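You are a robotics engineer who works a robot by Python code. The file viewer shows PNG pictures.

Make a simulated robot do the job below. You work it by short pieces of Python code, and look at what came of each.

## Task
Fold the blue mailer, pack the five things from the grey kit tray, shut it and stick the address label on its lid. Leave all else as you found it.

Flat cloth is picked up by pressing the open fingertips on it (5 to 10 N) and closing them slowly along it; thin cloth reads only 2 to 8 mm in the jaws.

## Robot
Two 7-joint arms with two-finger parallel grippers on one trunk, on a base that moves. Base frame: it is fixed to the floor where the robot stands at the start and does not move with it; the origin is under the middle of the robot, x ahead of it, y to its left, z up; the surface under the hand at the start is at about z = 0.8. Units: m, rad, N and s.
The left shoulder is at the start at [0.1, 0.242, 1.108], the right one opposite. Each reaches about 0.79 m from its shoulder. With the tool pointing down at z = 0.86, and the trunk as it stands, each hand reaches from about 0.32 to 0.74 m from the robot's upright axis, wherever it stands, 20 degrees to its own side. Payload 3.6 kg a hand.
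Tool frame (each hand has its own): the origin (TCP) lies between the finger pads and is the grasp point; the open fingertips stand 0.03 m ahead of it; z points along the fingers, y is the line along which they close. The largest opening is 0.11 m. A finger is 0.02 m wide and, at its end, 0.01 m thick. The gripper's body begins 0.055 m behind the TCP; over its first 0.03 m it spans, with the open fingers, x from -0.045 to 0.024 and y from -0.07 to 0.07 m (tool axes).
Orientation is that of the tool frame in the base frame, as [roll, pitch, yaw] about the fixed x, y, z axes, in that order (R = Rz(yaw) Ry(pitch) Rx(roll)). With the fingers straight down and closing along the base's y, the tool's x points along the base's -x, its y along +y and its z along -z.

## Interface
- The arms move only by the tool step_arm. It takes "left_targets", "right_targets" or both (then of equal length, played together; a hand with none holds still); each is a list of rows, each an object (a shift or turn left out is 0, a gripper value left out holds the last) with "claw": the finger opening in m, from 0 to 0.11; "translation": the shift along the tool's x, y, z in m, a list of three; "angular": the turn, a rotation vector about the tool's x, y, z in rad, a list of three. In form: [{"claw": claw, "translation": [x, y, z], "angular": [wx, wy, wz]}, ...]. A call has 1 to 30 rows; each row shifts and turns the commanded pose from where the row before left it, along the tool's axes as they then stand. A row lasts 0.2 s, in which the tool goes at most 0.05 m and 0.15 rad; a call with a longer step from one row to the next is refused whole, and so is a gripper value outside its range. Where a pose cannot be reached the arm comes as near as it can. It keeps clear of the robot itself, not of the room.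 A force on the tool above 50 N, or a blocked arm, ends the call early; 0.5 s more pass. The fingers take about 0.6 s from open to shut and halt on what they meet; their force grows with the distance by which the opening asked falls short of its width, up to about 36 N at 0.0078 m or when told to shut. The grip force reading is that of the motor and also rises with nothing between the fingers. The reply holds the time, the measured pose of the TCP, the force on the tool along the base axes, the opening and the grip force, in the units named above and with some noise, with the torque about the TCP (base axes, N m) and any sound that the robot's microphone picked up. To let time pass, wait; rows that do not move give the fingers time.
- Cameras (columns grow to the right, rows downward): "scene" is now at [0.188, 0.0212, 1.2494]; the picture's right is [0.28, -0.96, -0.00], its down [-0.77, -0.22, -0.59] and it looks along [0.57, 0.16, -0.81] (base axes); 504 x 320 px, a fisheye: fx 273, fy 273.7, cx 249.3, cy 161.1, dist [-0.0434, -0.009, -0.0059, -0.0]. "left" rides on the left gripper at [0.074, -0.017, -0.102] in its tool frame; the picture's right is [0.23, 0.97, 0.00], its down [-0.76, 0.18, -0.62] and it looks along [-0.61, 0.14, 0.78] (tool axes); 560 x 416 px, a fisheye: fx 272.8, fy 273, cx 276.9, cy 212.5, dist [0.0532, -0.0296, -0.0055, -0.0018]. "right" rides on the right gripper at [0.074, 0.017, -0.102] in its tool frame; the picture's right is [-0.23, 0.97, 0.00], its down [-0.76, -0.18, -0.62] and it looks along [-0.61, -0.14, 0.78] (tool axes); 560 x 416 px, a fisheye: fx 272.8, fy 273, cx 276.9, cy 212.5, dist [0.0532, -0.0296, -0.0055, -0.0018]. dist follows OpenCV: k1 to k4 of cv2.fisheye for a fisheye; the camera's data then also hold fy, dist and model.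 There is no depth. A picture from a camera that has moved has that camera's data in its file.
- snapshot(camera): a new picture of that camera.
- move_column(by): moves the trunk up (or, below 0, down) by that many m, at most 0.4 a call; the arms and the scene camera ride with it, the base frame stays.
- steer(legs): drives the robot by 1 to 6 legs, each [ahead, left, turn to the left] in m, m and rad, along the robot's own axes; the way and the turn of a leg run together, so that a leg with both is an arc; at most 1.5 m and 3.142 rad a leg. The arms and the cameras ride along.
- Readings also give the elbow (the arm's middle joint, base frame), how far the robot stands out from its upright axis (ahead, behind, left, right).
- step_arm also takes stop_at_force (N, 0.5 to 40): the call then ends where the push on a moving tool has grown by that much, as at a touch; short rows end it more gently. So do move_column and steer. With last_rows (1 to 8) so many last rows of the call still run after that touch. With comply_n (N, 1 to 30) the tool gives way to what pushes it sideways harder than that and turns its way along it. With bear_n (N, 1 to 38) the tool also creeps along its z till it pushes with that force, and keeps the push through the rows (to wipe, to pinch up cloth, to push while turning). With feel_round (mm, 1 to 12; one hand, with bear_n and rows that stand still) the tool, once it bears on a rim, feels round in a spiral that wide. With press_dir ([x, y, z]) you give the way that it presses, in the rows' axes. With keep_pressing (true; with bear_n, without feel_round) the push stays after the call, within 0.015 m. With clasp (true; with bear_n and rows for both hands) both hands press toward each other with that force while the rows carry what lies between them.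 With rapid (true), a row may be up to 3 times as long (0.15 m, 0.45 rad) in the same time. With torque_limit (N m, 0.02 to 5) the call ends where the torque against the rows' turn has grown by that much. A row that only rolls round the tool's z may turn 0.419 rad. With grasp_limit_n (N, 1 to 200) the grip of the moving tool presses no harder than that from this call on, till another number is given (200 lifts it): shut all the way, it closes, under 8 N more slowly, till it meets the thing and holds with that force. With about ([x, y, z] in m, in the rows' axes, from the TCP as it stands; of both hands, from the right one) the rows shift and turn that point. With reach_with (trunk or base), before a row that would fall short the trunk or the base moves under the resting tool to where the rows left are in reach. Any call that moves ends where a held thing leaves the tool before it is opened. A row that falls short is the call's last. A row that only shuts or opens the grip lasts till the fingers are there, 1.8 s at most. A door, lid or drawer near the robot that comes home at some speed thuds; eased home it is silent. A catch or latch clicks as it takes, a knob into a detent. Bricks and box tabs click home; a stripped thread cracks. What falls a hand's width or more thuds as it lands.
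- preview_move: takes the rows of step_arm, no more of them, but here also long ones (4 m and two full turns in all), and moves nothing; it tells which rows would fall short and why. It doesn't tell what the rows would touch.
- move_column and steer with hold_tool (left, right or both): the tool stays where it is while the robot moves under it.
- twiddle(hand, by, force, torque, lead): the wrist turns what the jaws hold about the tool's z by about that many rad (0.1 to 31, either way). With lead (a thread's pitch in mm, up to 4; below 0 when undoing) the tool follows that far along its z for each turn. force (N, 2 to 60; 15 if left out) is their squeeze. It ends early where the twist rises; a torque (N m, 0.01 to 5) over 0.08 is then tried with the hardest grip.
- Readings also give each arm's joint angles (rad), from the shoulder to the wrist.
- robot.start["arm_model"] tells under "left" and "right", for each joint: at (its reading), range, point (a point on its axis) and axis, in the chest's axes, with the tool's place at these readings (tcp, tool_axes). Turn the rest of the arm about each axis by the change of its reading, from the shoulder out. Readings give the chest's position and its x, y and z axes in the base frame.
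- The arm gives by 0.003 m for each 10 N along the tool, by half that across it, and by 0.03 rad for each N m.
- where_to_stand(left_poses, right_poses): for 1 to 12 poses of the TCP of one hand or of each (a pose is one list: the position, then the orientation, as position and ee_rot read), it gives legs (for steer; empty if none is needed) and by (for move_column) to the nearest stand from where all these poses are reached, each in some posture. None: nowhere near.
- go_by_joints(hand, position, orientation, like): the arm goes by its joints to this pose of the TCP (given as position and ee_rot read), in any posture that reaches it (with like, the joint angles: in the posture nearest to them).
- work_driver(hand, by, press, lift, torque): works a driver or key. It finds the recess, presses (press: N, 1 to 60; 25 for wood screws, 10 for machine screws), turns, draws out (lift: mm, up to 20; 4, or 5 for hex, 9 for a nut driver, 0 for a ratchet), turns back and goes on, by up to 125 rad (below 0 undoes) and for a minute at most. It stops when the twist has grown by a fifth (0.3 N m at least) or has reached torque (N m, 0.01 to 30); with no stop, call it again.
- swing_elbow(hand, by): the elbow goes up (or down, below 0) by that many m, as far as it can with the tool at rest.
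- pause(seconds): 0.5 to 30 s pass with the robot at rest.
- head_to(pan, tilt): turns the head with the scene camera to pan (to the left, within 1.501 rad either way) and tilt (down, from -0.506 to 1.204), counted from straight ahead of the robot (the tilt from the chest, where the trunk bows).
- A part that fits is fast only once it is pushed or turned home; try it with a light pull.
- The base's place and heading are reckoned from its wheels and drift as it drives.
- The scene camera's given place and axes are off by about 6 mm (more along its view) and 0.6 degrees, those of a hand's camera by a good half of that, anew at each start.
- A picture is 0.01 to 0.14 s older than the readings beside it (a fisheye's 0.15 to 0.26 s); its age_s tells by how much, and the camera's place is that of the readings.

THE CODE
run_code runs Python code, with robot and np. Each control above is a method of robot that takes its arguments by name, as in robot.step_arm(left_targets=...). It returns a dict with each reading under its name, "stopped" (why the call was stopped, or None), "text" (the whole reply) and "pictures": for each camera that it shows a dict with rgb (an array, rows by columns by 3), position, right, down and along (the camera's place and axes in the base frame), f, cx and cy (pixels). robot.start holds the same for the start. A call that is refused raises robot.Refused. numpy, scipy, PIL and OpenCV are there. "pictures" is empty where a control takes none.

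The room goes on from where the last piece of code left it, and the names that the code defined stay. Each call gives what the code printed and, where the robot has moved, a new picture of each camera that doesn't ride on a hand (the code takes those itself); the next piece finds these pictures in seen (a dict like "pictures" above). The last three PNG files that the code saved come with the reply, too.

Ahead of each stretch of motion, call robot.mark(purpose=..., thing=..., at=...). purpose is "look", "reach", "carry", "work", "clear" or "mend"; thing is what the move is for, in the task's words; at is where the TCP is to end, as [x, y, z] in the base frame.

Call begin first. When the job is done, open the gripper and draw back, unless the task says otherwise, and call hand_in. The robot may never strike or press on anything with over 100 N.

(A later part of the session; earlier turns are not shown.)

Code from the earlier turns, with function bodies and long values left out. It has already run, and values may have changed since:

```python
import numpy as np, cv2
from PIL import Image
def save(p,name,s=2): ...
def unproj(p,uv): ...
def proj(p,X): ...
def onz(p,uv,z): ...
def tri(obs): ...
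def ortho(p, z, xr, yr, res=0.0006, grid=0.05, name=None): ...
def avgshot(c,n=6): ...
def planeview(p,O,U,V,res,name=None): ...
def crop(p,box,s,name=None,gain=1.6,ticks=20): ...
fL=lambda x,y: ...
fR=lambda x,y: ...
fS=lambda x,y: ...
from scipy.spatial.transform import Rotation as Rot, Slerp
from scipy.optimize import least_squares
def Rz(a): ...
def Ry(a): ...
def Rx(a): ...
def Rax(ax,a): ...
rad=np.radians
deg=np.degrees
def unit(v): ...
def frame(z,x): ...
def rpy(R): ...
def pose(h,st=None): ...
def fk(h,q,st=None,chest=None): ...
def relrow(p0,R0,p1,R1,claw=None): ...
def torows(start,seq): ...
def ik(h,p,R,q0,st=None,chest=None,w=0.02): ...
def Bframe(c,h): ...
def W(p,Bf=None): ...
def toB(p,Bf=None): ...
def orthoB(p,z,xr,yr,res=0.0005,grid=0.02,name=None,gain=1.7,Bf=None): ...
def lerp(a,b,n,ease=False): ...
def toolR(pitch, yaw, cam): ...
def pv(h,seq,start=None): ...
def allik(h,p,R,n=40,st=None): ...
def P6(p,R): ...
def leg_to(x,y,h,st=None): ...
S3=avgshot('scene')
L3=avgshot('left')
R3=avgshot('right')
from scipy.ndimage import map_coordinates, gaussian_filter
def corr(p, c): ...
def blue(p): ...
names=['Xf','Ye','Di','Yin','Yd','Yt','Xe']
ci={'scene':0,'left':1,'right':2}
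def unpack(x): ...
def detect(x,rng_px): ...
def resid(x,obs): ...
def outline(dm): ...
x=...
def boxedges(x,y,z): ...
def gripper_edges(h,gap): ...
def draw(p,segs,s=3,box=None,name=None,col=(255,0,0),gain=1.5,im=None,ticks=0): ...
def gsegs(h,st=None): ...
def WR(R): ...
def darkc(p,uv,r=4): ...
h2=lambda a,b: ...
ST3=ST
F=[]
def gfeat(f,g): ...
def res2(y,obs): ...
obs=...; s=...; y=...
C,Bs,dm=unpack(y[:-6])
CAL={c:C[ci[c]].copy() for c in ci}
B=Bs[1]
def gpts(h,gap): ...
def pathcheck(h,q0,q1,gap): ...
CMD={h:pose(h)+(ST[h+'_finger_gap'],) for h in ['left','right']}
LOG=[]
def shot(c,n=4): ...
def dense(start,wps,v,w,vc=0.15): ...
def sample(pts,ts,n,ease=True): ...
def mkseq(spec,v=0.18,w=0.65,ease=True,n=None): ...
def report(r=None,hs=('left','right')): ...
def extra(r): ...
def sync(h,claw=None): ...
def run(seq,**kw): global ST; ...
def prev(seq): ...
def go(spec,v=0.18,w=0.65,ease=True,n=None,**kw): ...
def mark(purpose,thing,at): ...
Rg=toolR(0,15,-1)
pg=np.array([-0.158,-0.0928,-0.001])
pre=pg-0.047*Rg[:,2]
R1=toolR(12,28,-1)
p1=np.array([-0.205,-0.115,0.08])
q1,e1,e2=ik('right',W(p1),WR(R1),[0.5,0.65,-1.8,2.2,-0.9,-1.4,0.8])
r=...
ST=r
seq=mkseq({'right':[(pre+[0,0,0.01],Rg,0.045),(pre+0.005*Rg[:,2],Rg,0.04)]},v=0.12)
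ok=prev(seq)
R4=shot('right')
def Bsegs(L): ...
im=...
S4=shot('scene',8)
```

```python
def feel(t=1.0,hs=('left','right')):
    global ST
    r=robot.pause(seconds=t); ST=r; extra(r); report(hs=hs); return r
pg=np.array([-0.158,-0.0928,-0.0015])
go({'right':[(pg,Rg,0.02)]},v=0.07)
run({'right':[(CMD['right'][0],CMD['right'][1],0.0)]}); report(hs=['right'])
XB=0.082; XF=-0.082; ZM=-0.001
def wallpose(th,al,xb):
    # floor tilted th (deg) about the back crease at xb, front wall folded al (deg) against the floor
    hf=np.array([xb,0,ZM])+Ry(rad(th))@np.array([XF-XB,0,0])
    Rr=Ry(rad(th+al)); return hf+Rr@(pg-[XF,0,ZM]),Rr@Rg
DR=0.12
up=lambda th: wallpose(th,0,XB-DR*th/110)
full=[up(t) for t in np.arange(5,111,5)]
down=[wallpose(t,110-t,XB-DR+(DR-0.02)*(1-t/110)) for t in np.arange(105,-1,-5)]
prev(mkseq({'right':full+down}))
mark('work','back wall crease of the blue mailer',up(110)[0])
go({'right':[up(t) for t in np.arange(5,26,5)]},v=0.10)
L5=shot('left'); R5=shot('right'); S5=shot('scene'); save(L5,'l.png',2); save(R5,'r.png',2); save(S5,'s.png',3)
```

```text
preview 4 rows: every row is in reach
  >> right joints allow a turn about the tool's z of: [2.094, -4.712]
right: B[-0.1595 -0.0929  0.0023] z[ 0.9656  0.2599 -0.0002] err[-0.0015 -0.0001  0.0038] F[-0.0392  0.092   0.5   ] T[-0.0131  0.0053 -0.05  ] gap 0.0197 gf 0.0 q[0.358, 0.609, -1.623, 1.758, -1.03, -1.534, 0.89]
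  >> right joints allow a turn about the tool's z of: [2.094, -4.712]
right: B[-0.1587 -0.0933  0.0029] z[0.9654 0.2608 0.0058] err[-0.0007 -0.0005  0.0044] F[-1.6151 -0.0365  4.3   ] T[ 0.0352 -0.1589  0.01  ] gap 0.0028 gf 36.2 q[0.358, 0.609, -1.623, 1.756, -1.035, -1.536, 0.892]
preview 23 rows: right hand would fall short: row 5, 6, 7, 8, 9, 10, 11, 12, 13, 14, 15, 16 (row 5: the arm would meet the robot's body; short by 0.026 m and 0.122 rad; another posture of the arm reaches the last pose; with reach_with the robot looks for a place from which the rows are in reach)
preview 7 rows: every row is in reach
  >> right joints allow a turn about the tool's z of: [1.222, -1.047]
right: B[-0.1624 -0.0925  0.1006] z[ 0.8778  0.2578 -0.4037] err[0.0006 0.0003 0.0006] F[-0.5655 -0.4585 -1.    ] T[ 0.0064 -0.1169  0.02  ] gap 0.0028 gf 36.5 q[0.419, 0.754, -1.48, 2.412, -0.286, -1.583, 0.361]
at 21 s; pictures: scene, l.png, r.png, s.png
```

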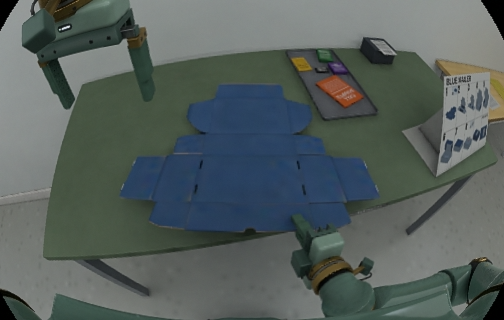

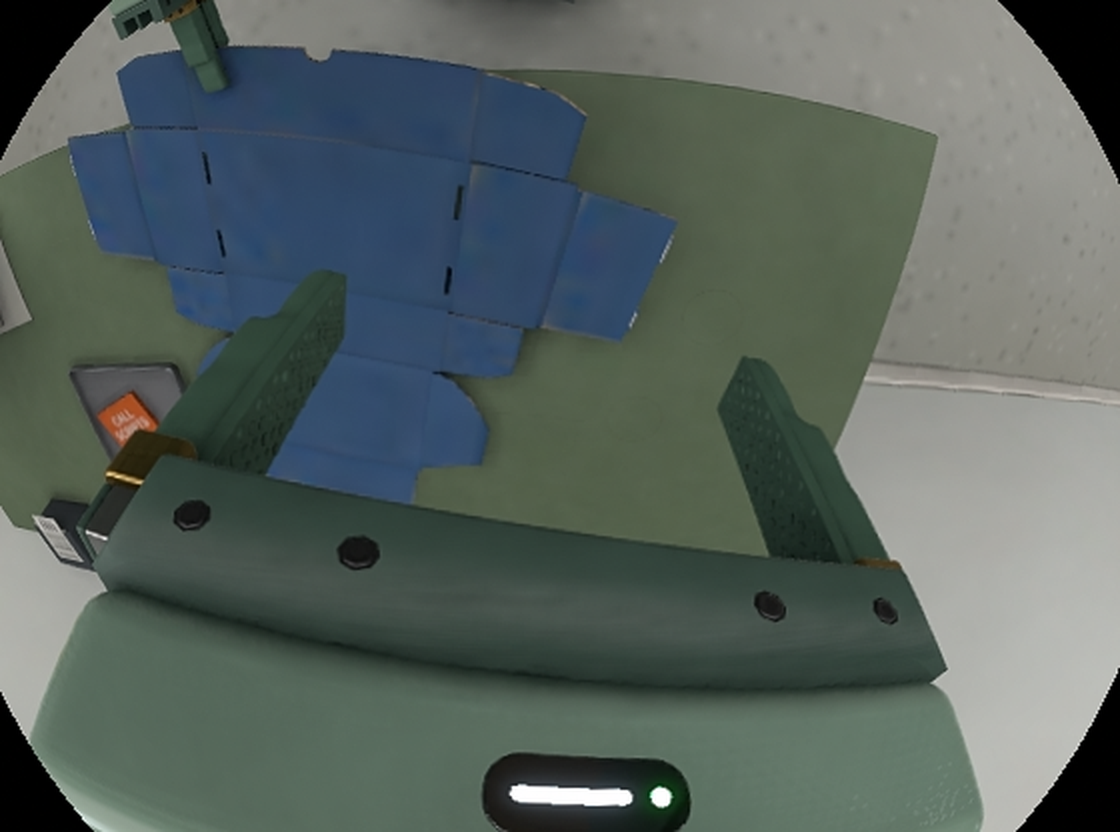

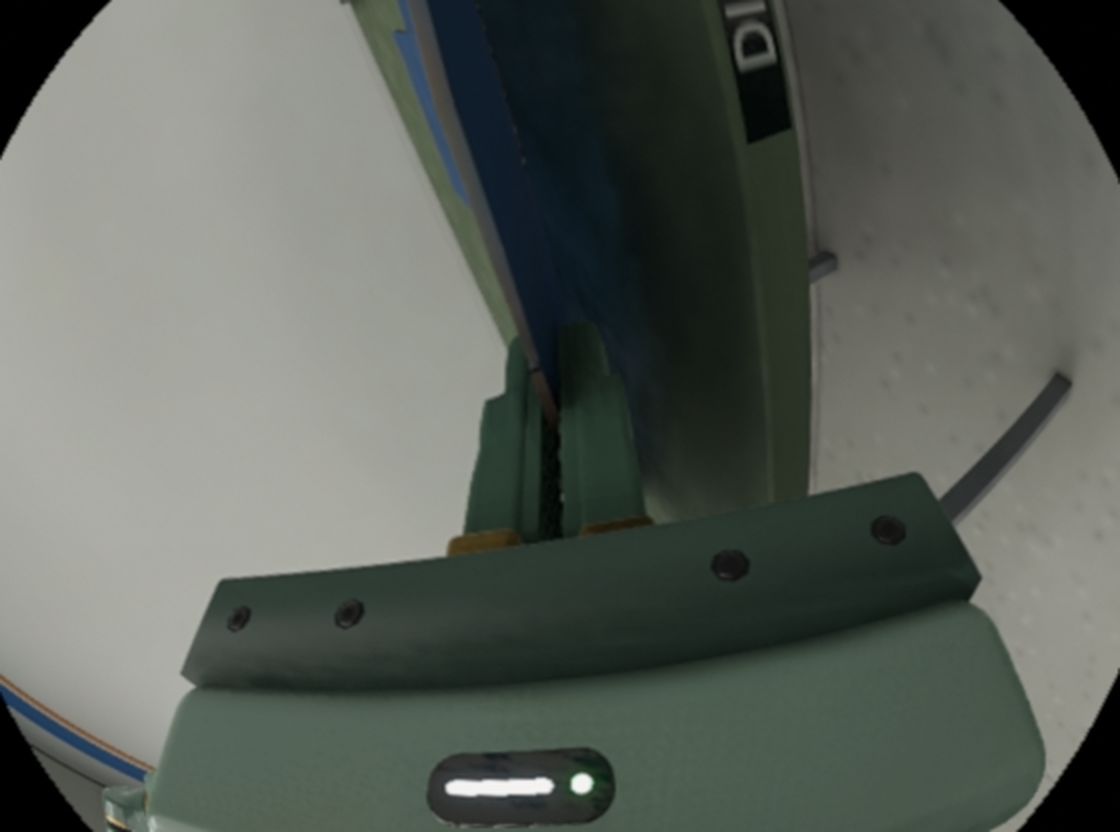

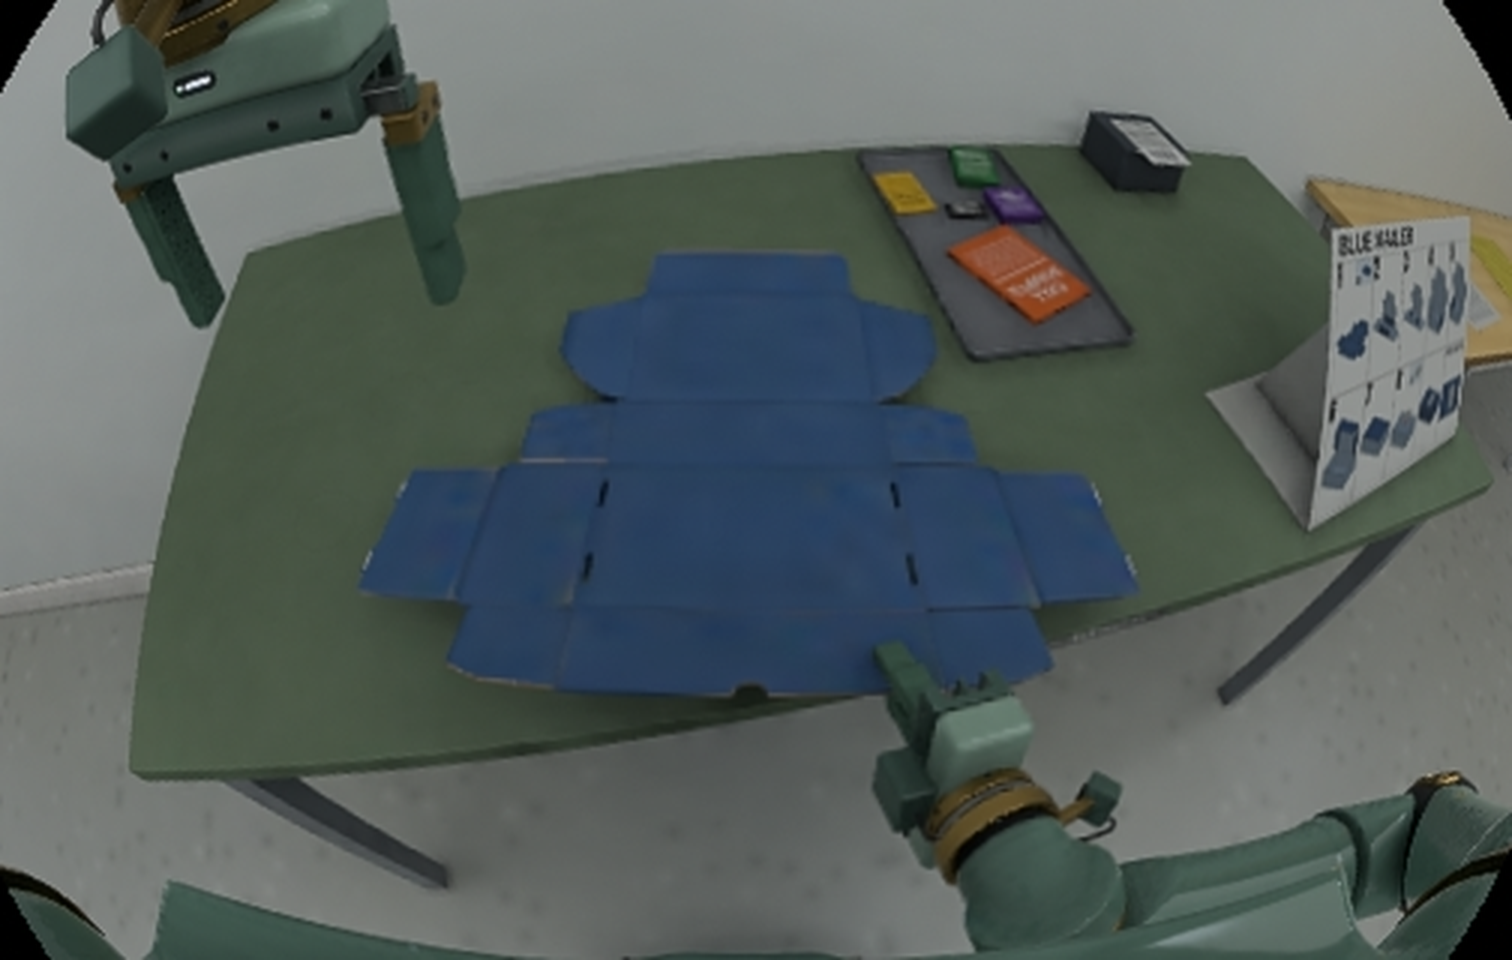

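```python
for t in LOG[-4:]:
    print(' ; '.join(l for l in t.split('\n') if l.startswith(('time','right_pos','right_ee','right_joint ','chest pos','robot x','trunk'))))
print(fk('right',ST['right_joint angles'])[0],pose('right')[0])
# articulated model of the blank (mid-plane), in its own frame
DIM=dict(D=0.082,Hf=0.082,Hb=0.082,Ye=0.120,E=0.078,Ys=0.1225,Ho=0.0845,St=0.005,Hi=0.083,Di=0.076,Ll=0.161,Yl=0.1125,Fd=0.074,Lt=0.077,Yt=0.1077)
ANG0=dict(f=0,b=0,lid=0,tuck=0,efL=0,efR=0,ebL=0,ebR=0,sL=0,sR=0,rL=0,rR=0,dL=0,dR=0)
def Tm(R=np.eye(3),t=(0,0,0)):
    M=np.eye(4); M[:3,:3]=R; M[:3,3]=t; return M
def panels(A,M0=np.eye(4)):
    g=DIM; a={k:rad(v) for k,v in {**ANG0,**A}.items()}; out={}
    def put(n,M,pl): out[n]=(np.c_[np.array(pl,float),np.zeros(len(pl)),np.ones(len(pl))]@M.T)[:,:3]
    D=g['D']; put('base',M0,[(-D,-g['Ys']),(D,-g['Ys']),(D,g['Ys']),(-D,g['Ys'])])
    Mf=M0@Tm(Ry(a['f']),(-D,0,0)); put('f',Mf,[(0,-g['Ye']),(-g['Hf'],-g['Ye']),(-g['Hf'],g['Ye']),(0,g['Ye'])])
    Mb=M0@Tm(Ry(-a['b']),(D,0,0)); put('b',Mb,[(0,-g['Ye']),(g['Hb'],-g['Ye']),(g['Hb'],g['Ye']),(0,g['Ye'])])
    Ml=Mb@Tm(Ry(-a['lid']),(g['Hb'],0,0)); put('lid',Ml,[(0,-g['Yl']),(g['Ll'],-g['Yl']),(g['Ll'],g['Yl']),(0,g['Yl'])])
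    Mt=Ml@Tm(Ry(-a['tuck']),(g['Ll'],0,0)); put('tuck',Mt,[(0,-g['Yt']),(g['Lt']-0.008,-g['Yt']),(g['Lt'],-g['Yt']+0.012),(g['Lt'],g['Yt']-0.012),(g['Lt']-0.008,g['Yt']),(0,g['Yt'])])
    for s,n in [(1,'L'),(-1,'R')]:
        E=g['E']
        put('ef'+n,Mf@Tm(Rx(s*a['ef'+n]),(0,s*g['Ye'],0)),[(-0.003,0),(-0.003,s*E),(-0.063,s*E),(-0.076,s*0.053),(-0.080,0)])
        put('eb'+n,Mb@Tm(Rx(s*a['eb'+n]),(0,s*g['Ye'],0)),[(0.003,0),(0.003,s*E),(0.065,s*E),(0.078,s*0.053),(0.081,0)])
        Ms=M0@Tm(Rx(s*a['s'+n]),(0,s*g['Ys'],0)); put('s'+n,Ms,[(-D,0),(-D,s*g['Ho']),(D,s*g['Ho']),(D,0)])
        Mr=Ms@Tm(Rx(s*a['r'+n]/2),(0,s*g['Ho'],0))@Tm(Rx(s*a['r'+n]/2),(0,s*g['St'],0)); put('r'+n,Mr,[(-g['Di']-0.001,0),(-g['Di']+0.001,s*g['Hi']),(g['Di']-0.001,s*g['Hi']),(g['Di']+0.001,0)])
        put('d'+n,Ml@Tm(Rx(s*a['d'+n]),(0,s*g['Yl'],0)),[(0.004,0),(0.012,s*0.022),(0.03,s*0.046),(0.052,s*0.064),(0.075,s*g['Fd']),(0.132,s*g['Fd']),(0.156,0)])
    return out
def psegs(A,M0=np.eye(4),only=None):
    L=[]
    for n,pl in panels(A,M0).items():
        if only and n not in only: continue
        w=W(pl); L+=[(w[i],w[(i+1)%len(w)]) for i in range(len(w))]
    return L
def model_up(th_base,b,lid):
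    p,R=pose('right'); Rr=B[1].T@R@Rg.T; hf=toB(p)-Rr@(np.array([-0.1587,-0.0933,0.0029])-[XF,0,0.0015])
    pit=deg(np.arctan2(-Rr[2,0],Rr[0,0])); M0=Tm(Ry(rad(th_base)),hf)@Tm(t=(0.082,0,0))
    return dict(f=pit-th_base,b=b,lid=lid),M0
A,M0=model_up(14,6,4); print(A,panels(A,M0)['tuck'][2],panels(A,M0)['b'][:2])
a=draw(S5,psegs(A,M0),5,(110,70,390,250)); Image.fromarray(a).save('a.png')
draw(L5,psegs(A,M0),4,(20,10,360,260),name='b.png')
```

```text
time_s: 17.2 ; right_position: [0.2506, 0.3741, 0.7992] ; right_ee_rot: [-1.569, -0.002, -1.709] ; right_joint angles: [0.291, 0.644, -1.662, 1.791, -1.07, -1.616, 0.923] ; trunk travel left (down, up): [-0.326, 0.437] ; robot x, y, heading: [0.0288, 0.5864, -0.4] ; chest position: [0.0687, 0.5669, 1.2125]
time_s: 18.5 ; right_position: [0.2921, 0.367, 0.8015] ; right_ee_rot: [-1.571, -0.002, -1.711] ; right_joint angles: [0.358, 0.609, -1.623, 1.758, -1.03, -1.534, 0.89] ; trunk travel left (down, up): [-0.326, 0.437] ; robot x, y, heading: [0.0288, 0.5865, -0.4] ; chest position: [0.0685, 0.567, 1.2125]
time_s: 19.0 ; right_position: [0.2927, 0.3663, 0.8021] ; right_ee_rot: [-1.565, 0.0, -1.71] ; right_joint angles: [0.358, 0.609, -1.623, 1.756, -1.035, -1.536, 0.892] ; trunk travel left (down, up): [-0.326, 0.437] ; robot x, y, heading: [0.0288, 0.5865, -0.4] ; chest position: [0.0683, 0.5672, 1.2126]
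time_s: 20.8 ; right_position: [0.2896, 0.3685, 0.8998] ; right_ee_rot: [-1.989, 0.11, -1.737] ; right_joint angles: [0.419, 0.754, -1.48, 2.412, -0.286, -1.583, 0.361] ; trunk travel left (down, up): [-0.326, 0.437] ; robot x, y, heading: [0.0288, 0.5865, -0.4] ; chest position: [0.0683, 0.5671, 1.2129]
[0.2883 0.3689 0.9007] [0.2896 0.3685 0.8998]
{'f': np.float64(10.728784882242266), 'b': 6, 'lid': 4} [ 0.3846 -0.095  -0.0003] [[ 0.066  -0.1193  0.0277]
 [ 0.1472 -0.1193  0.0163]]
at 21 s; pictures: a.png, b.png
```

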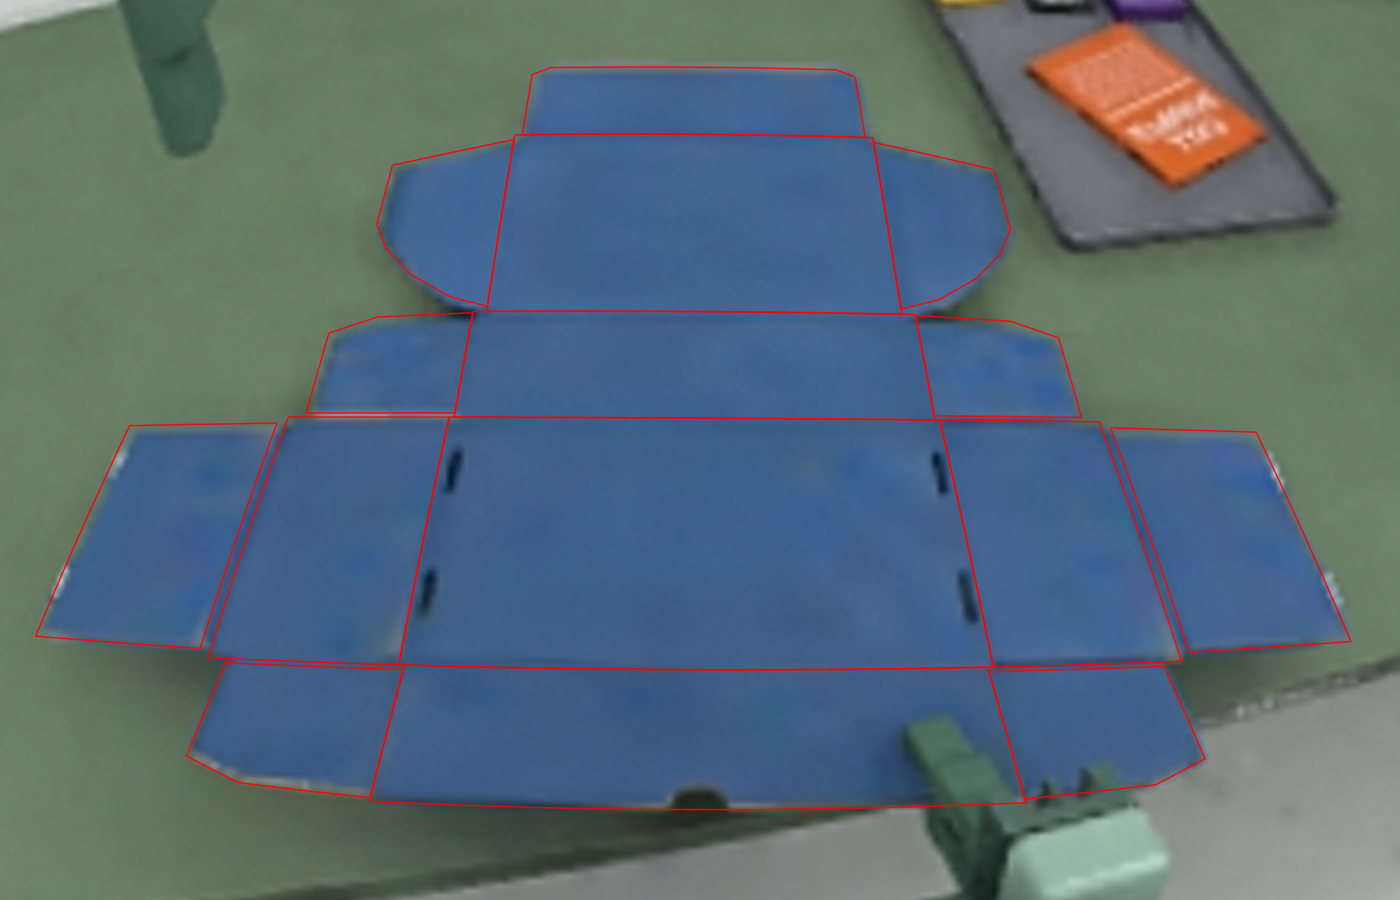

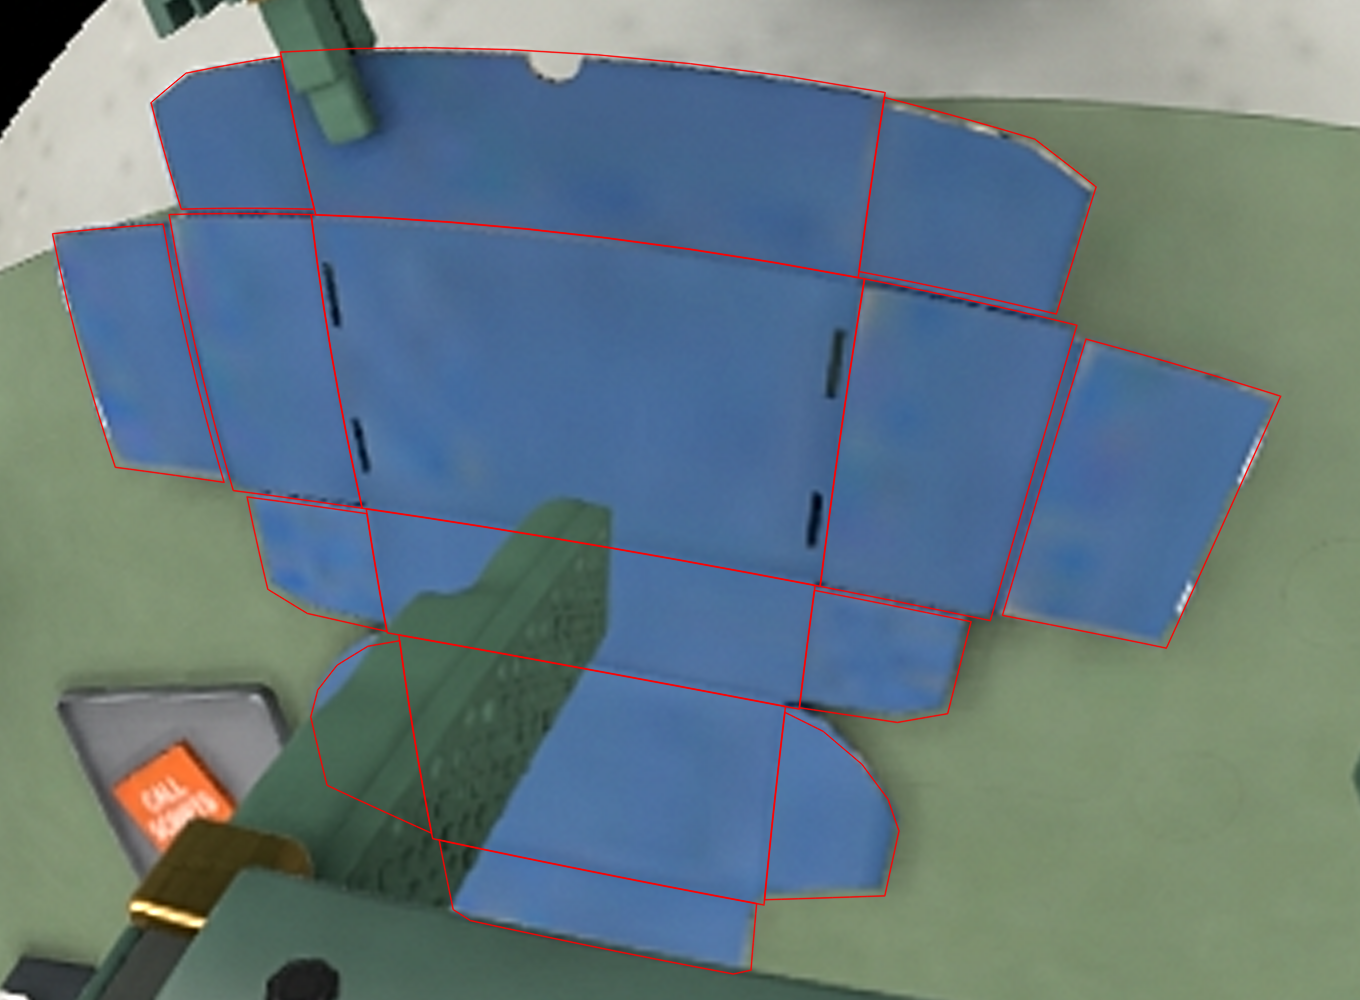

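```python
def meanft(n=30):
    rs=[robot.snapshot(camera='scene') for _ in range(n)]; o={}
    for h in ['left','right']:
        F=np.array([r[h+'_wrist_force'] for r in rs]); T_=np.array([r[h+'_torque'] for r in rs])
        o[h]=(F.mean(0)@B[1],T_.mean(0)@B[1]); print(h,'F',o[h][0],'T',o[h][1],'sd',F.std(0),T_.std(0))
    return o
def inpoly(P2,poly):
    x,y=P2[:,0],P2[:,1]; c=np.zeros(len(P2),bool)
    for i in range(len(poly)):
        a,b=poly[i],poly[(i+1)%len(poly)]
        c^=((a[1]>y)!=(b[1]>y))&(x<(b[0]-a[0])*(y-a[1])/(b[1]-a[1]+1e-12)+a[0])
    return c
def rayhit(o,Dv,pl):
    n=unit(np.cross(pl[1]-pl[0],pl[-1]-pl[0])); u=unit(pl[1]-pl[0]); v=np.cross(n,u)
    t=((pl[0]-o)@n)/(Dv@n+1e-12); X=o+Dv*t[:,None]-pl[0]
    ok=inpoly(np.c_[X@u,X@v],np.c_[(pl-pl[0])@u,(pl-pl[0])@v])&(t>0); return np.where(ok,t,np.inf)
def edgepts(A,M0,counts=None):
    PL=panels(A,M0); P=[];Tg=[];N=[];cn=[];k=0
    for n,pl in PL.items():
        c=pl.mean(0)
        for i in range(len(pl)):
            a,b=pl[i],pl[(i+1)%len(pl)]; m=max(1,int(np.linalg.norm(b-a)/0.008)) if counts is None else counts[k]; cn.append(m); k+=1
            t=(np.arange(m)+0.5)/m; tg=unit(b-a); o=a-c; o=unit(o-tg*(o@tg))
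            P.append(a+(b-a)*t[:,None]); Tg.append(np.tile(tg,(m,1))); N.append(np.tile(o,(m,1)))
    return np.vstack(P),np.vstack(Tg),np.vstack(N),cn,PL
def Mof(s): return Tm(Rz(rad(s['yaw']))@Ry(rad(s['pit']))@Rx(rad(s['rol'])),(s['x'],s['y'],s['z']))
def fit(pics,s0,free,rps=(6,4,2.5,2),verbose=True):
    s=dict(ANG0); s.update(dict(x=0,y=0,z=0,yaw=0,pit=0,rol=0)); s.update(s0); sc=np.array([0.001 if k in 'xyz' else 1.0 for k in free]); v0=np.array([s[k] for k in free],float)
    BL=[]
    for p in pics:
        im=p['rgb'].astype(float); BL.append(gaussian_filter((im[...,2]-0.5*(im[...,0]+im[...,1]))/(im.mean(2)+15),0.6))
    for rp in rps:
        P,Tg,N,cn,PL=edgepts(s,Mof(s)); obs=[]
        for p,bl in zip(pics,BL):
            u=proj(p,W(P)); tg=proj(p,W(P+0.002*Tg))-u; tg/=np.linalg.norm(tg,axis=1)[:,None]+1e-9
            n=np.stack([tg[:,1],-tg[:,0]],1); n*=np.sign(np.sum(n*(proj(p,W(P+0.002*N))-u),1))[:,None]
            ok=(u[:,0]>10)&(u[:,0]<bl.shape[1]-10)&(u[:,1]>10)&(u[:,1]<bl.shape[0]-10); o=toB(p['position'])
            for dd in [1.0,4.0]:
                Dv=unproj(p,np.clip(u+dd*n,0,600))@B[1]
                for pl in PL.values(): ok&=~np.isfinite(rayhit(o,Dv,pl))
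            ss=np.arange(-rp-2.5,rp+2.51,0.25); I=[];U=[]
            for i in np.where(ok)[0]:
                pr=map_coordinates(bl,[u[i,1]+ss*n[i,1],u[i,0]+ss*n[i,0]],order=1); a,b=pr[:5].mean(),pr[-5:].mean()
                if a<0.3 or b>0.07: continue
                lum=p['rgb'][int(u[i,1]+3*n[i,1]),int(u[i,0]+3*n[i,0])].mean()
                j=np.where((pr[:-1]>(a+b)/2)&(pr[1:]<=(a+b)/2))[0]
                if len(j)!=1 or lum<15: continue
                j=j[0]; I.append(i); U.append(u[i]+(ss[j]+0.25*(pr[j]-(a+b)/2)/(pr[j]-pr[j+1]))*n[i])
            obs.append((np.array(I,int),np.array(U).reshape(-1,2),n[I]))
        def f(v):
            t=dict(s); t.update(zip(free,v)); P=edgepts(t,Mof(t),cn)[0]
            return np.concatenate([np.sum((proj(p,W(P[I]))-U)*n,1) for p,(I,U,n) in zip(pics,obs)]+[(v-v0)/sc/30])
        so=least_squares(f,[s[k] for k in free],x_scale=sc,loss='cauchy',f_scale=0.8); s.update(zip(free,map(float,so.x)))
    sd=np.sqrt(np.diag(np.linalg.pinv(so.jac.T@so.jac)))
    if verbose: print([len(o[0]) for o in obs],'med px',round(float(np.median(np.abs(so.fun))),2),', '.join(f'{k}={s[k]:.4f}' if k in 'xyz' else f'{k}={s[k]:.1f}({e:.1f})' for k,e in zip(free,sd)))
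    return s
def show(p,s,name,sc=4,box=None,only=None,gain=1.6):
    if box is None:
        u=proj(p,W(np.vstack(list(panels(s,Mof(s)).values())))); lo=np.maximum(u.min(0)-15,0).astype(int); hi=np.minimum(u.max(0)+15,p['rgb'].shape[1::-1]).astype(int); box=(lo[0],lo[1],hi[0],hi[1])
        sc=min(6,1300/(hi-lo).max())
    return draw(p,psegs(s,Mof(s),only),sc,box,name,gain=gain,ticks=20)
s5=fit([S5,L5],dict(A,x=M0[0,3],y=M0[1,3],z=M0[2,3],pit=14),['x','y','z','yaw','pit','rol','f','b','lid','tuck','sL','sR'])
ft=meanft(); print(robot.snapshot(camera='scene')['time_s'])
```

```text
[249, 222] med px 0.25 x=-0.0132, y=-0.0004, z=0.0437, yaw=-0.2(0.1), pit=15.4(0.3), rol=-0.0(0.2), f=11.4(0.9), b=7.0(1.2), lid=5.2(1.4), tuck=-1.0(1.3), sL=-0.1(0.5), sR=0.4(0.4)
Traceback (most recent call last):
  File "code22", line 64, in <module>
    ft=meanft(); print(robot.snapshot(camera='scene')['time_s'])
  File "code22", line 5, in meanft
    F=np.array([r[h+'_wrist_force'] for r in rs]); T_=np.array([r[h+'_torque'] for r in rs])
                ~^^^^^^^^^^^^^^^^^^
KeyError: 'left_wrist_force'
at 21 s; pictures: none, as the robot has not moved
```

```python
feel(2.0)
def swing(thmax,lead,drag0,DR,sy=0):
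    out=[]
    for t in np.arange(30,thmax+1,5):
        al=np.interp(t,[25,40,70,thmax],[0,lead,lead,0]); xb=np.interp(t,[25,drag0,thmax],[0.055,0.075,0.075-DR])
        p,R=wallpose(t,al,xb); out.append((p+[0,sy*min(1,(t-25)/15),0],R))
    return out
for lead in [5,15,25]:
  for DR in [0.08,0.12]:
    print(lead,DR); prev(mkseq({'right':swing(110,lead,55,DR)},v=0.1))
```

```text
left: B[-0.1157  0.1809  0.4005] z[ 0.     -0.0026 -1.    ] err[-0.0011  0.0003 -0.0003] F[ 0.5911  0.1434 -0.4   ] T[-0.0118  0.0276  0.02  ] gap 0.1099 gf 0.1 q[2.485, 0.757, -1.885, 2.053, 2.779, -1.88, 1.798]
right: B[-0.1619 -0.0925  0.1004] z[ 0.8754  0.2591 -0.4082] err[0.0011 0.0003 0.0004] F[-0.5248  0.211   0.2   ] T[ 0.0536 -0.1511  0.01  ] gap 0.0028 gf 35.7 q[0.419, 0.754, -1.478, 2.414, -0.279, -1.583, 0.36]
5 0.08
preview 16 rows: right hand would fall short: row 3, 4, 5, 6, 7, 8, 9, 10, 11 (row 3: joint 4 at its end (1 is at the shoulder); short by 0.02 m and 0.087 rad; another posture of the arm reaches the last pose; with reach_with the robot looks for a place from which the rows are in reach)
5 0.12
preview 15 rows: right hand would fall short: row 3, 4, 5, 6, 7, 8, 9, 10, 11 (row 3: joint 4 at its end (1 is at the shoulder); short by 0.02 m and 0.087 rad; another posture of the arm reaches the last pose; with reach_with the robot looks for a place from which the rows are in reach)
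15 0.08
preview 16 rows: right hand would fall short: row 2, 3, 4, 5, 6, 7, 8, 9, 10, 11, 12 (row 2: joint 4 at its end (1 is at the shoulder); short by 0.004 m and 0.017 rad; another posture of the arm reaches the last pose; with reach_with the robot looks for a place from which the rows are in reach)
15 0.12
preview 15 rows: right hand would fall short: row 2, 3, 4, 5, 6, 7, 8, 9, 10, 11, 12 (row 2: joint 4 at its end (1 is at the shoulder); short by 0.004 m and 0.017 rad; another posture of the arm reaches the last pose; with reach_with the robot looks for a place from which the rows are in reach)
25 0.08
preview 16 rows: right hand would fall short: row 2, 3, 4, 5, 6, 7, 8, 9, 10, 11, 12, 13 (row 2: joint 4 at its end (1 is at the shoulder); short by 0.005 m and 0.035 rad; another posture of the arm reaches the last pose; with reach_with the robot looks for a place from which the rows are in reach)
25 0.12
preview 15 rows: right hand would fall short: row 2, 3, 4, 5, 6, 7, 8, 9, 10, 11, 12, 13 (row 2: joint 4 at its end (1 is at the shoulder); short by 0.004 m and 0.017 rad; another posture of the arm reaches the last pose; with reach_with the robot looks for a place from which the rows are in reach)
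at 23 s; pictures: scene
```

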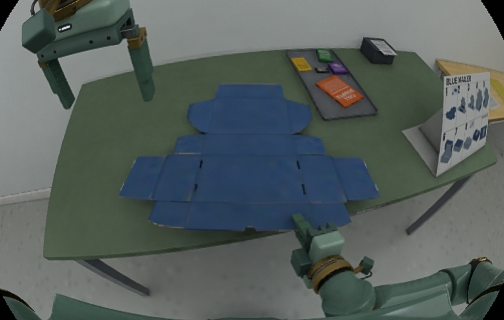

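```python
pg=np.array([-0.1587,-0.0933,0.0029]); OFF=pg-np.array([-0.082,0,0.0029])
def fw(a,hx,hz,hy=0.0,rol=0.0,yaw=0.0):
    # right hand on the front wall: wall pitch a, middle of the front crease at (hx,hy,hz)
    Rr=Rz(rad(yaw))@Rx(rad(rol))@Ry(rad(a)); return np.array([hx,hy,hz])+Rr@OFF,Rr@Rg
p,R=CMD['right'][:2]; h0=toB(p)-Ry(rad(25))@OFF; print(h0)
wps=[fw(a,-0.093,np.interp(a,[25,55],[h0[2],0.004])) for a in np.arange(30,106,5)]
mark('work','front wall of the blue mailer',wps[-1][0])
go({'right':wps},v=0.12,w=0.6); feel(1.0,['right'])
S6=shot('scene'); L6=shot('left'); R6=shot('right')
s6=fit([S6,L6],dict(x=-0.011,z=0.002,f=105),['x','y','z','yaw','pit','rol','f','b','lid'])
show(S6,s6,'a.png'); show(L6,s6,'b.png'); save(R6,'r.png')
```

```text
[-0.0935  0.0005  0.0676]
preview 13 rows: every row is in reach
  >> right joints allow a turn about the tool's z of: [3.665, -3.491]
right: B[-0.0736 -0.094   0.0774] z[-0.244   0.2618 -0.9338] err[-0.0005 -0.0007 -0.0007] F[-0.4613 -0.9577  0.4   ] T[ 0.2413 -0.158   0.    ] gap 0.0028 gf 35.9 q[0.993, 0.545, -1.127, 1.73, 1.969, -1.927, 0.122]
right: B[-0.0736 -0.094   0.0777] z[-0.2429  0.2602 -0.9345] err[-0.0005 -0.0007 -0.0004] F[-0.3423 -0.4721  0.9   ] T[ 0.2176 -0.179   0.02  ] gap 0.0028 gf 36.0 q[0.993, 0.545, -1.127, 1.731, 1.967, -1.925, 0.124]
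[276, 243] med px 0.18 x=-0.0111, y=-0.0006, z=0.0028, yaw=0.8(0.1), pit=0.7(0.4), rol=0.1(0.2), f=78.8(0.6), b=0.2(1.2), lid=-0.2(1.1)
at 27 s; pictures: scene, a.png, b.png, r.png
```

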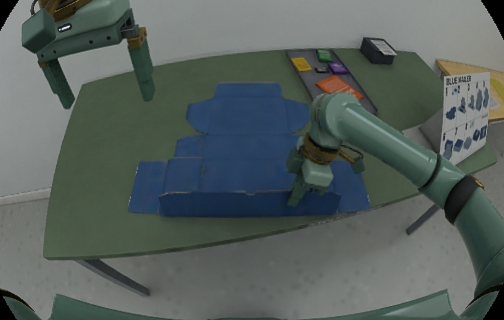

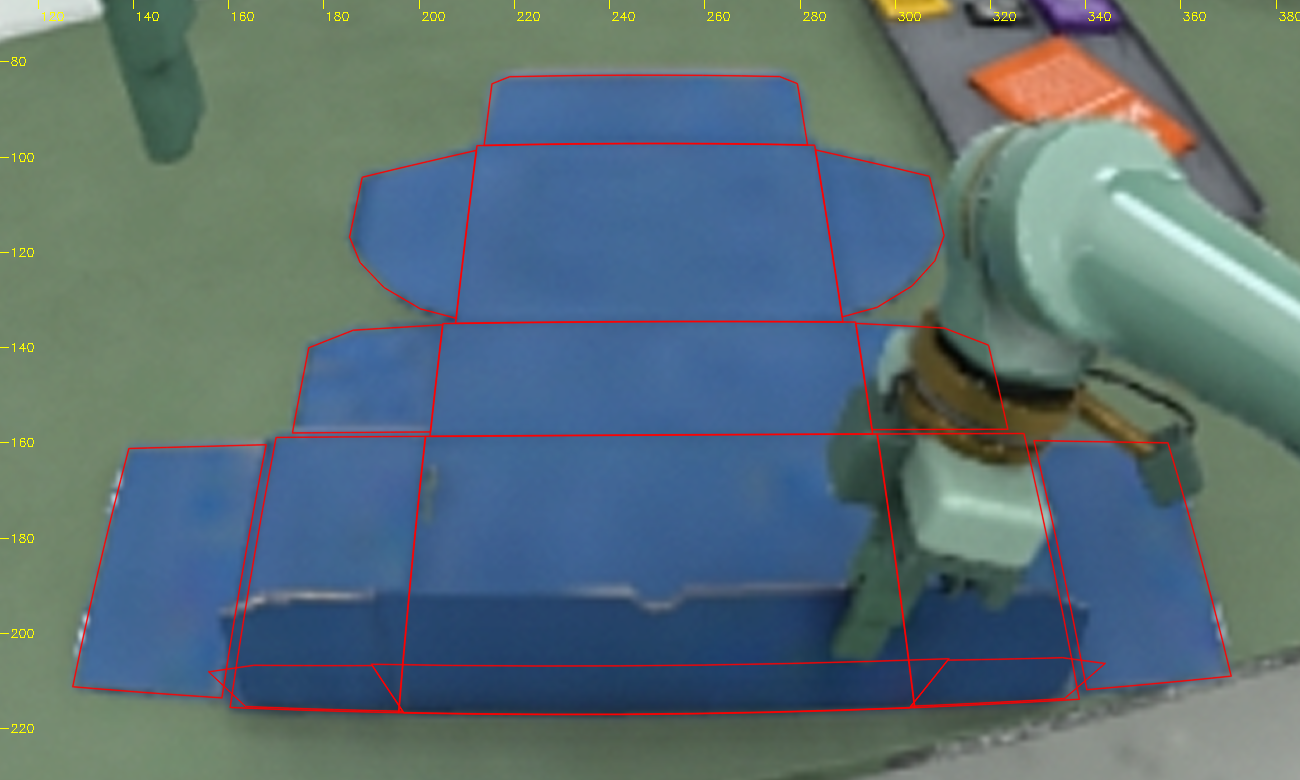

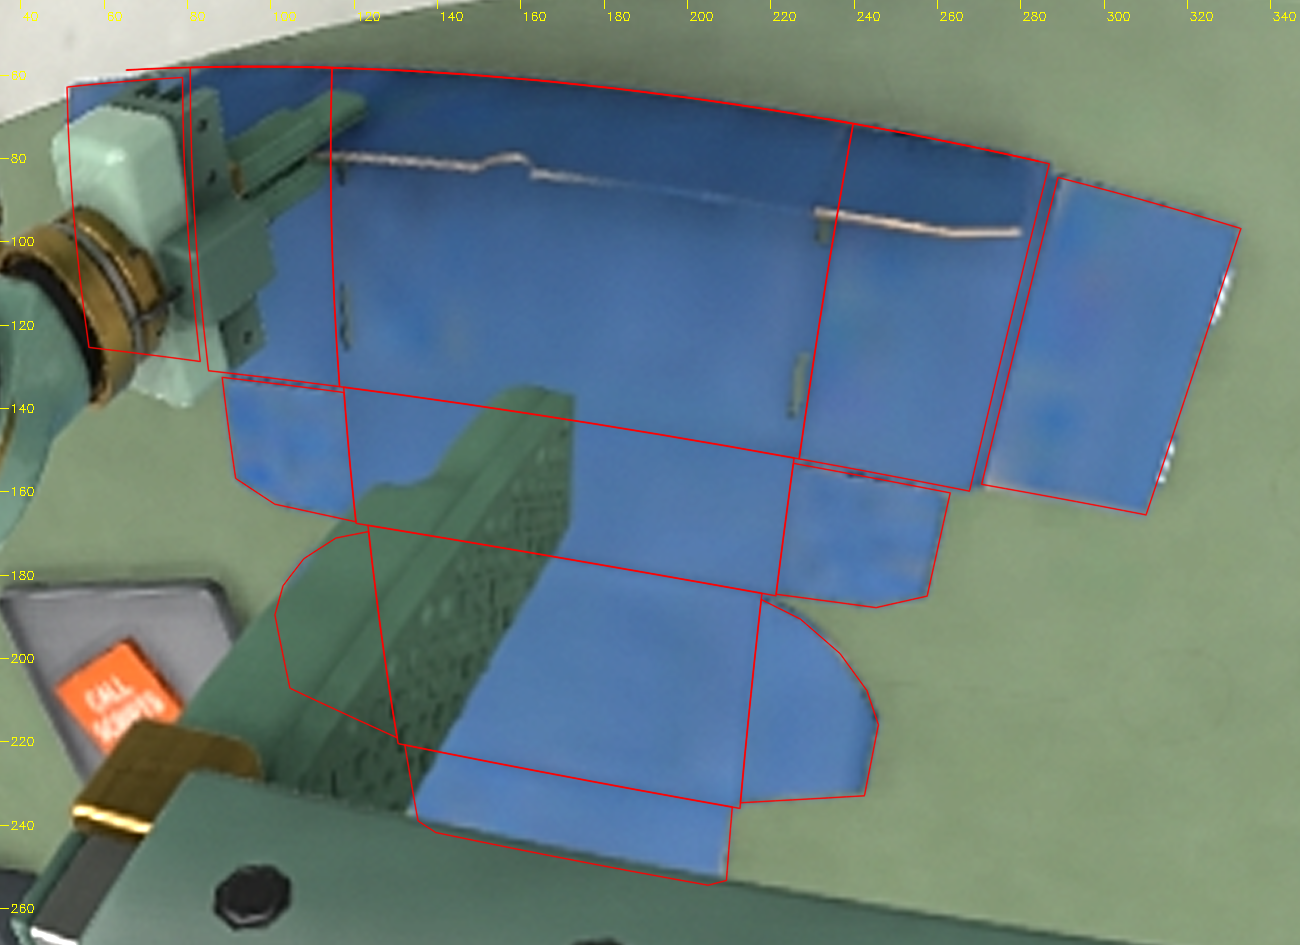

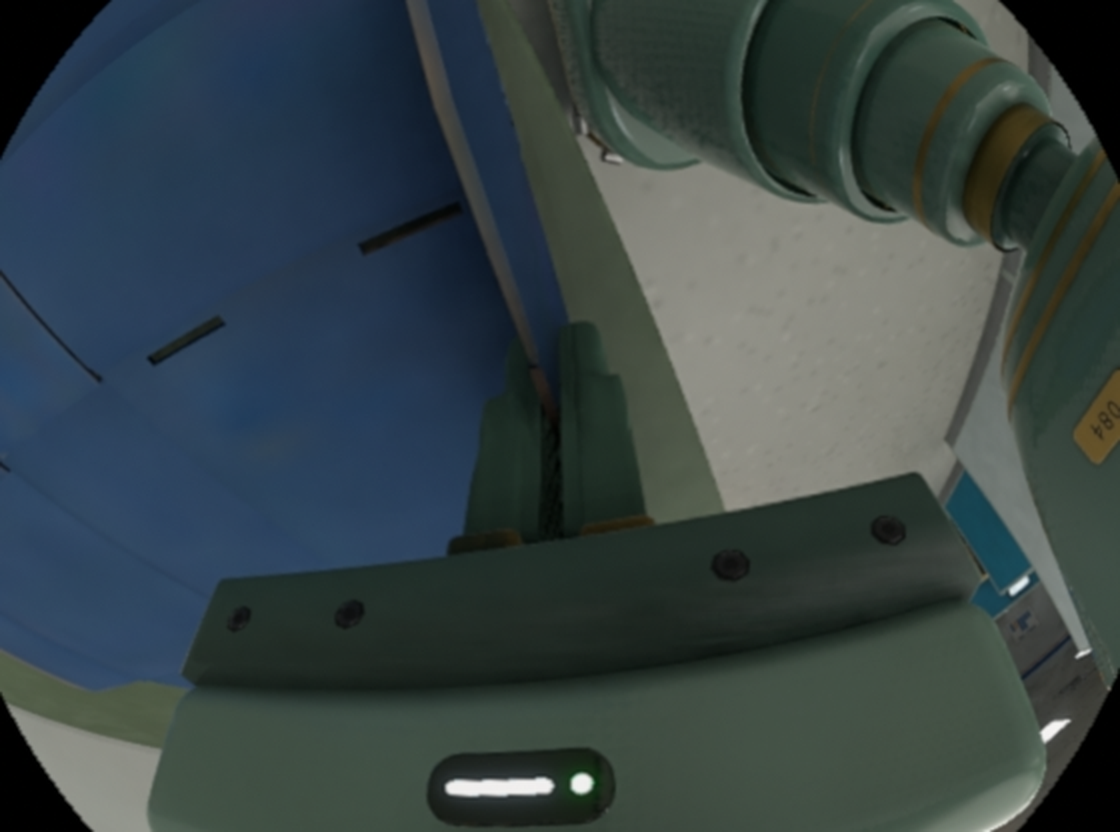

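```python
go({'right':[fw(a,-0.093,0.004) for a in [108,111,105,100,95,90]]},w=0.4); feel(1.0,['right'])
```

```text
preview 7 rows: every row is in reach
  >> right joints allow a turn about the tool's z of: [2.793, -3.142]
right: B[-0.093  -0.0924  0.0797] z[ 0.0037  0.2638 -0.9646] err[ 0.      0.0009 -0.001 ] F[-0.3423 -0.4721  1.7   ] T[-0.1328 -0.1219 -0.07  ] gap 0.0028 gf 36.4 q[0.899, 0.623, -1.121, 2.007, 1.635, -1.817, 0.192]
right: B[-0.0927 -0.0925  0.0796] z[-0.0005  0.2629 -0.9648] err[ 0.0003  0.0008 -0.0011] F[-0.2624  0.1055  0.8   ] T[ 0.0496 -0.1419 -0.04  ] gap 0.0028 gf 35.5 q[0.899, 0.623, -1.121, 2.004, 1.641, -1.819, 0.19]
at 30 s; pictures: scene
```

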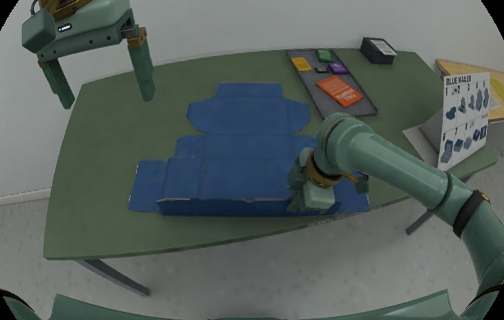

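```python
feel(3.0); feel(3.0)
R7=shot('right'); L7=shot('left'); S7=shot('scene')
s7=fit([S7,L7],dict(x=-0.011,z=0.002,f=90),['x','y','z','yaw','pit','rol','b','lid'])
show(L7,s7,'b.png'); draw(R7,psegs(s7,Mof(s7)),2.5,name='a.png')
```

```text
left: B[-0.1156  0.1809  0.4005] z[ 0.     -0.0026 -1.    ] err[-0.001   0.0003 -0.0003] F[ 0.3801 -0.3815  0.2   ] T[-0.0158 -0.0394 -0.01  ] gap 0.1099 gf 0.0 q[2.485, 0.757, -1.885, 2.053, 2.779, -1.88, 1.798]
right: B[-0.0927 -0.0925  0.0796] z[-0.0005  0.2629 -0.9648] err[ 0.0003  0.0008 -0.0011] F[0.1191 0.4856 0.2   ] T[ 0.0851 -0.1485 -0.01  ] gap 0.0028 gf 35.9 q[0.899, 0.623, -1.121, 2.004, 1.641, -1.819, 0.19]
left: B[-0.1156  0.1809  0.4005] z[ 0.     -0.0026 -1.    ] err[-0.001   0.0003 -0.0003] F[ 1.1281 -0.6061 -0.1   ] T[-0.0053 -0.0131 -0.01  ] gap 0.1099 gf 0.2 q[2.485, 0.757, -1.885, 2.053, 2.779, -1.88, 1.798]
right: B[-0.0927 -0.0925  0.0796] z[-0.0005  0.2629 -0.9648] err[ 0.0003  0.0008 -0.0011] F[ 0.0785 -0.184   1.4   ] T[ 0.0248 -0.109   0.    ] gap 0.0028 gf 36.1 q[0.899, 0.621, -1.121, 2.004, 1.641, -1.819, 0.19]
[255, 216] med px 0.23 x=-0.0101, y=-0.0000, z=0.0024, yaw=0.2(0.1), pit=0.9(0.4), rol=0.2(0.2), b=1.1(1.1), lid=-1.2(1.1)
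at 36 s; pictures: scene, b.png, a.png
```

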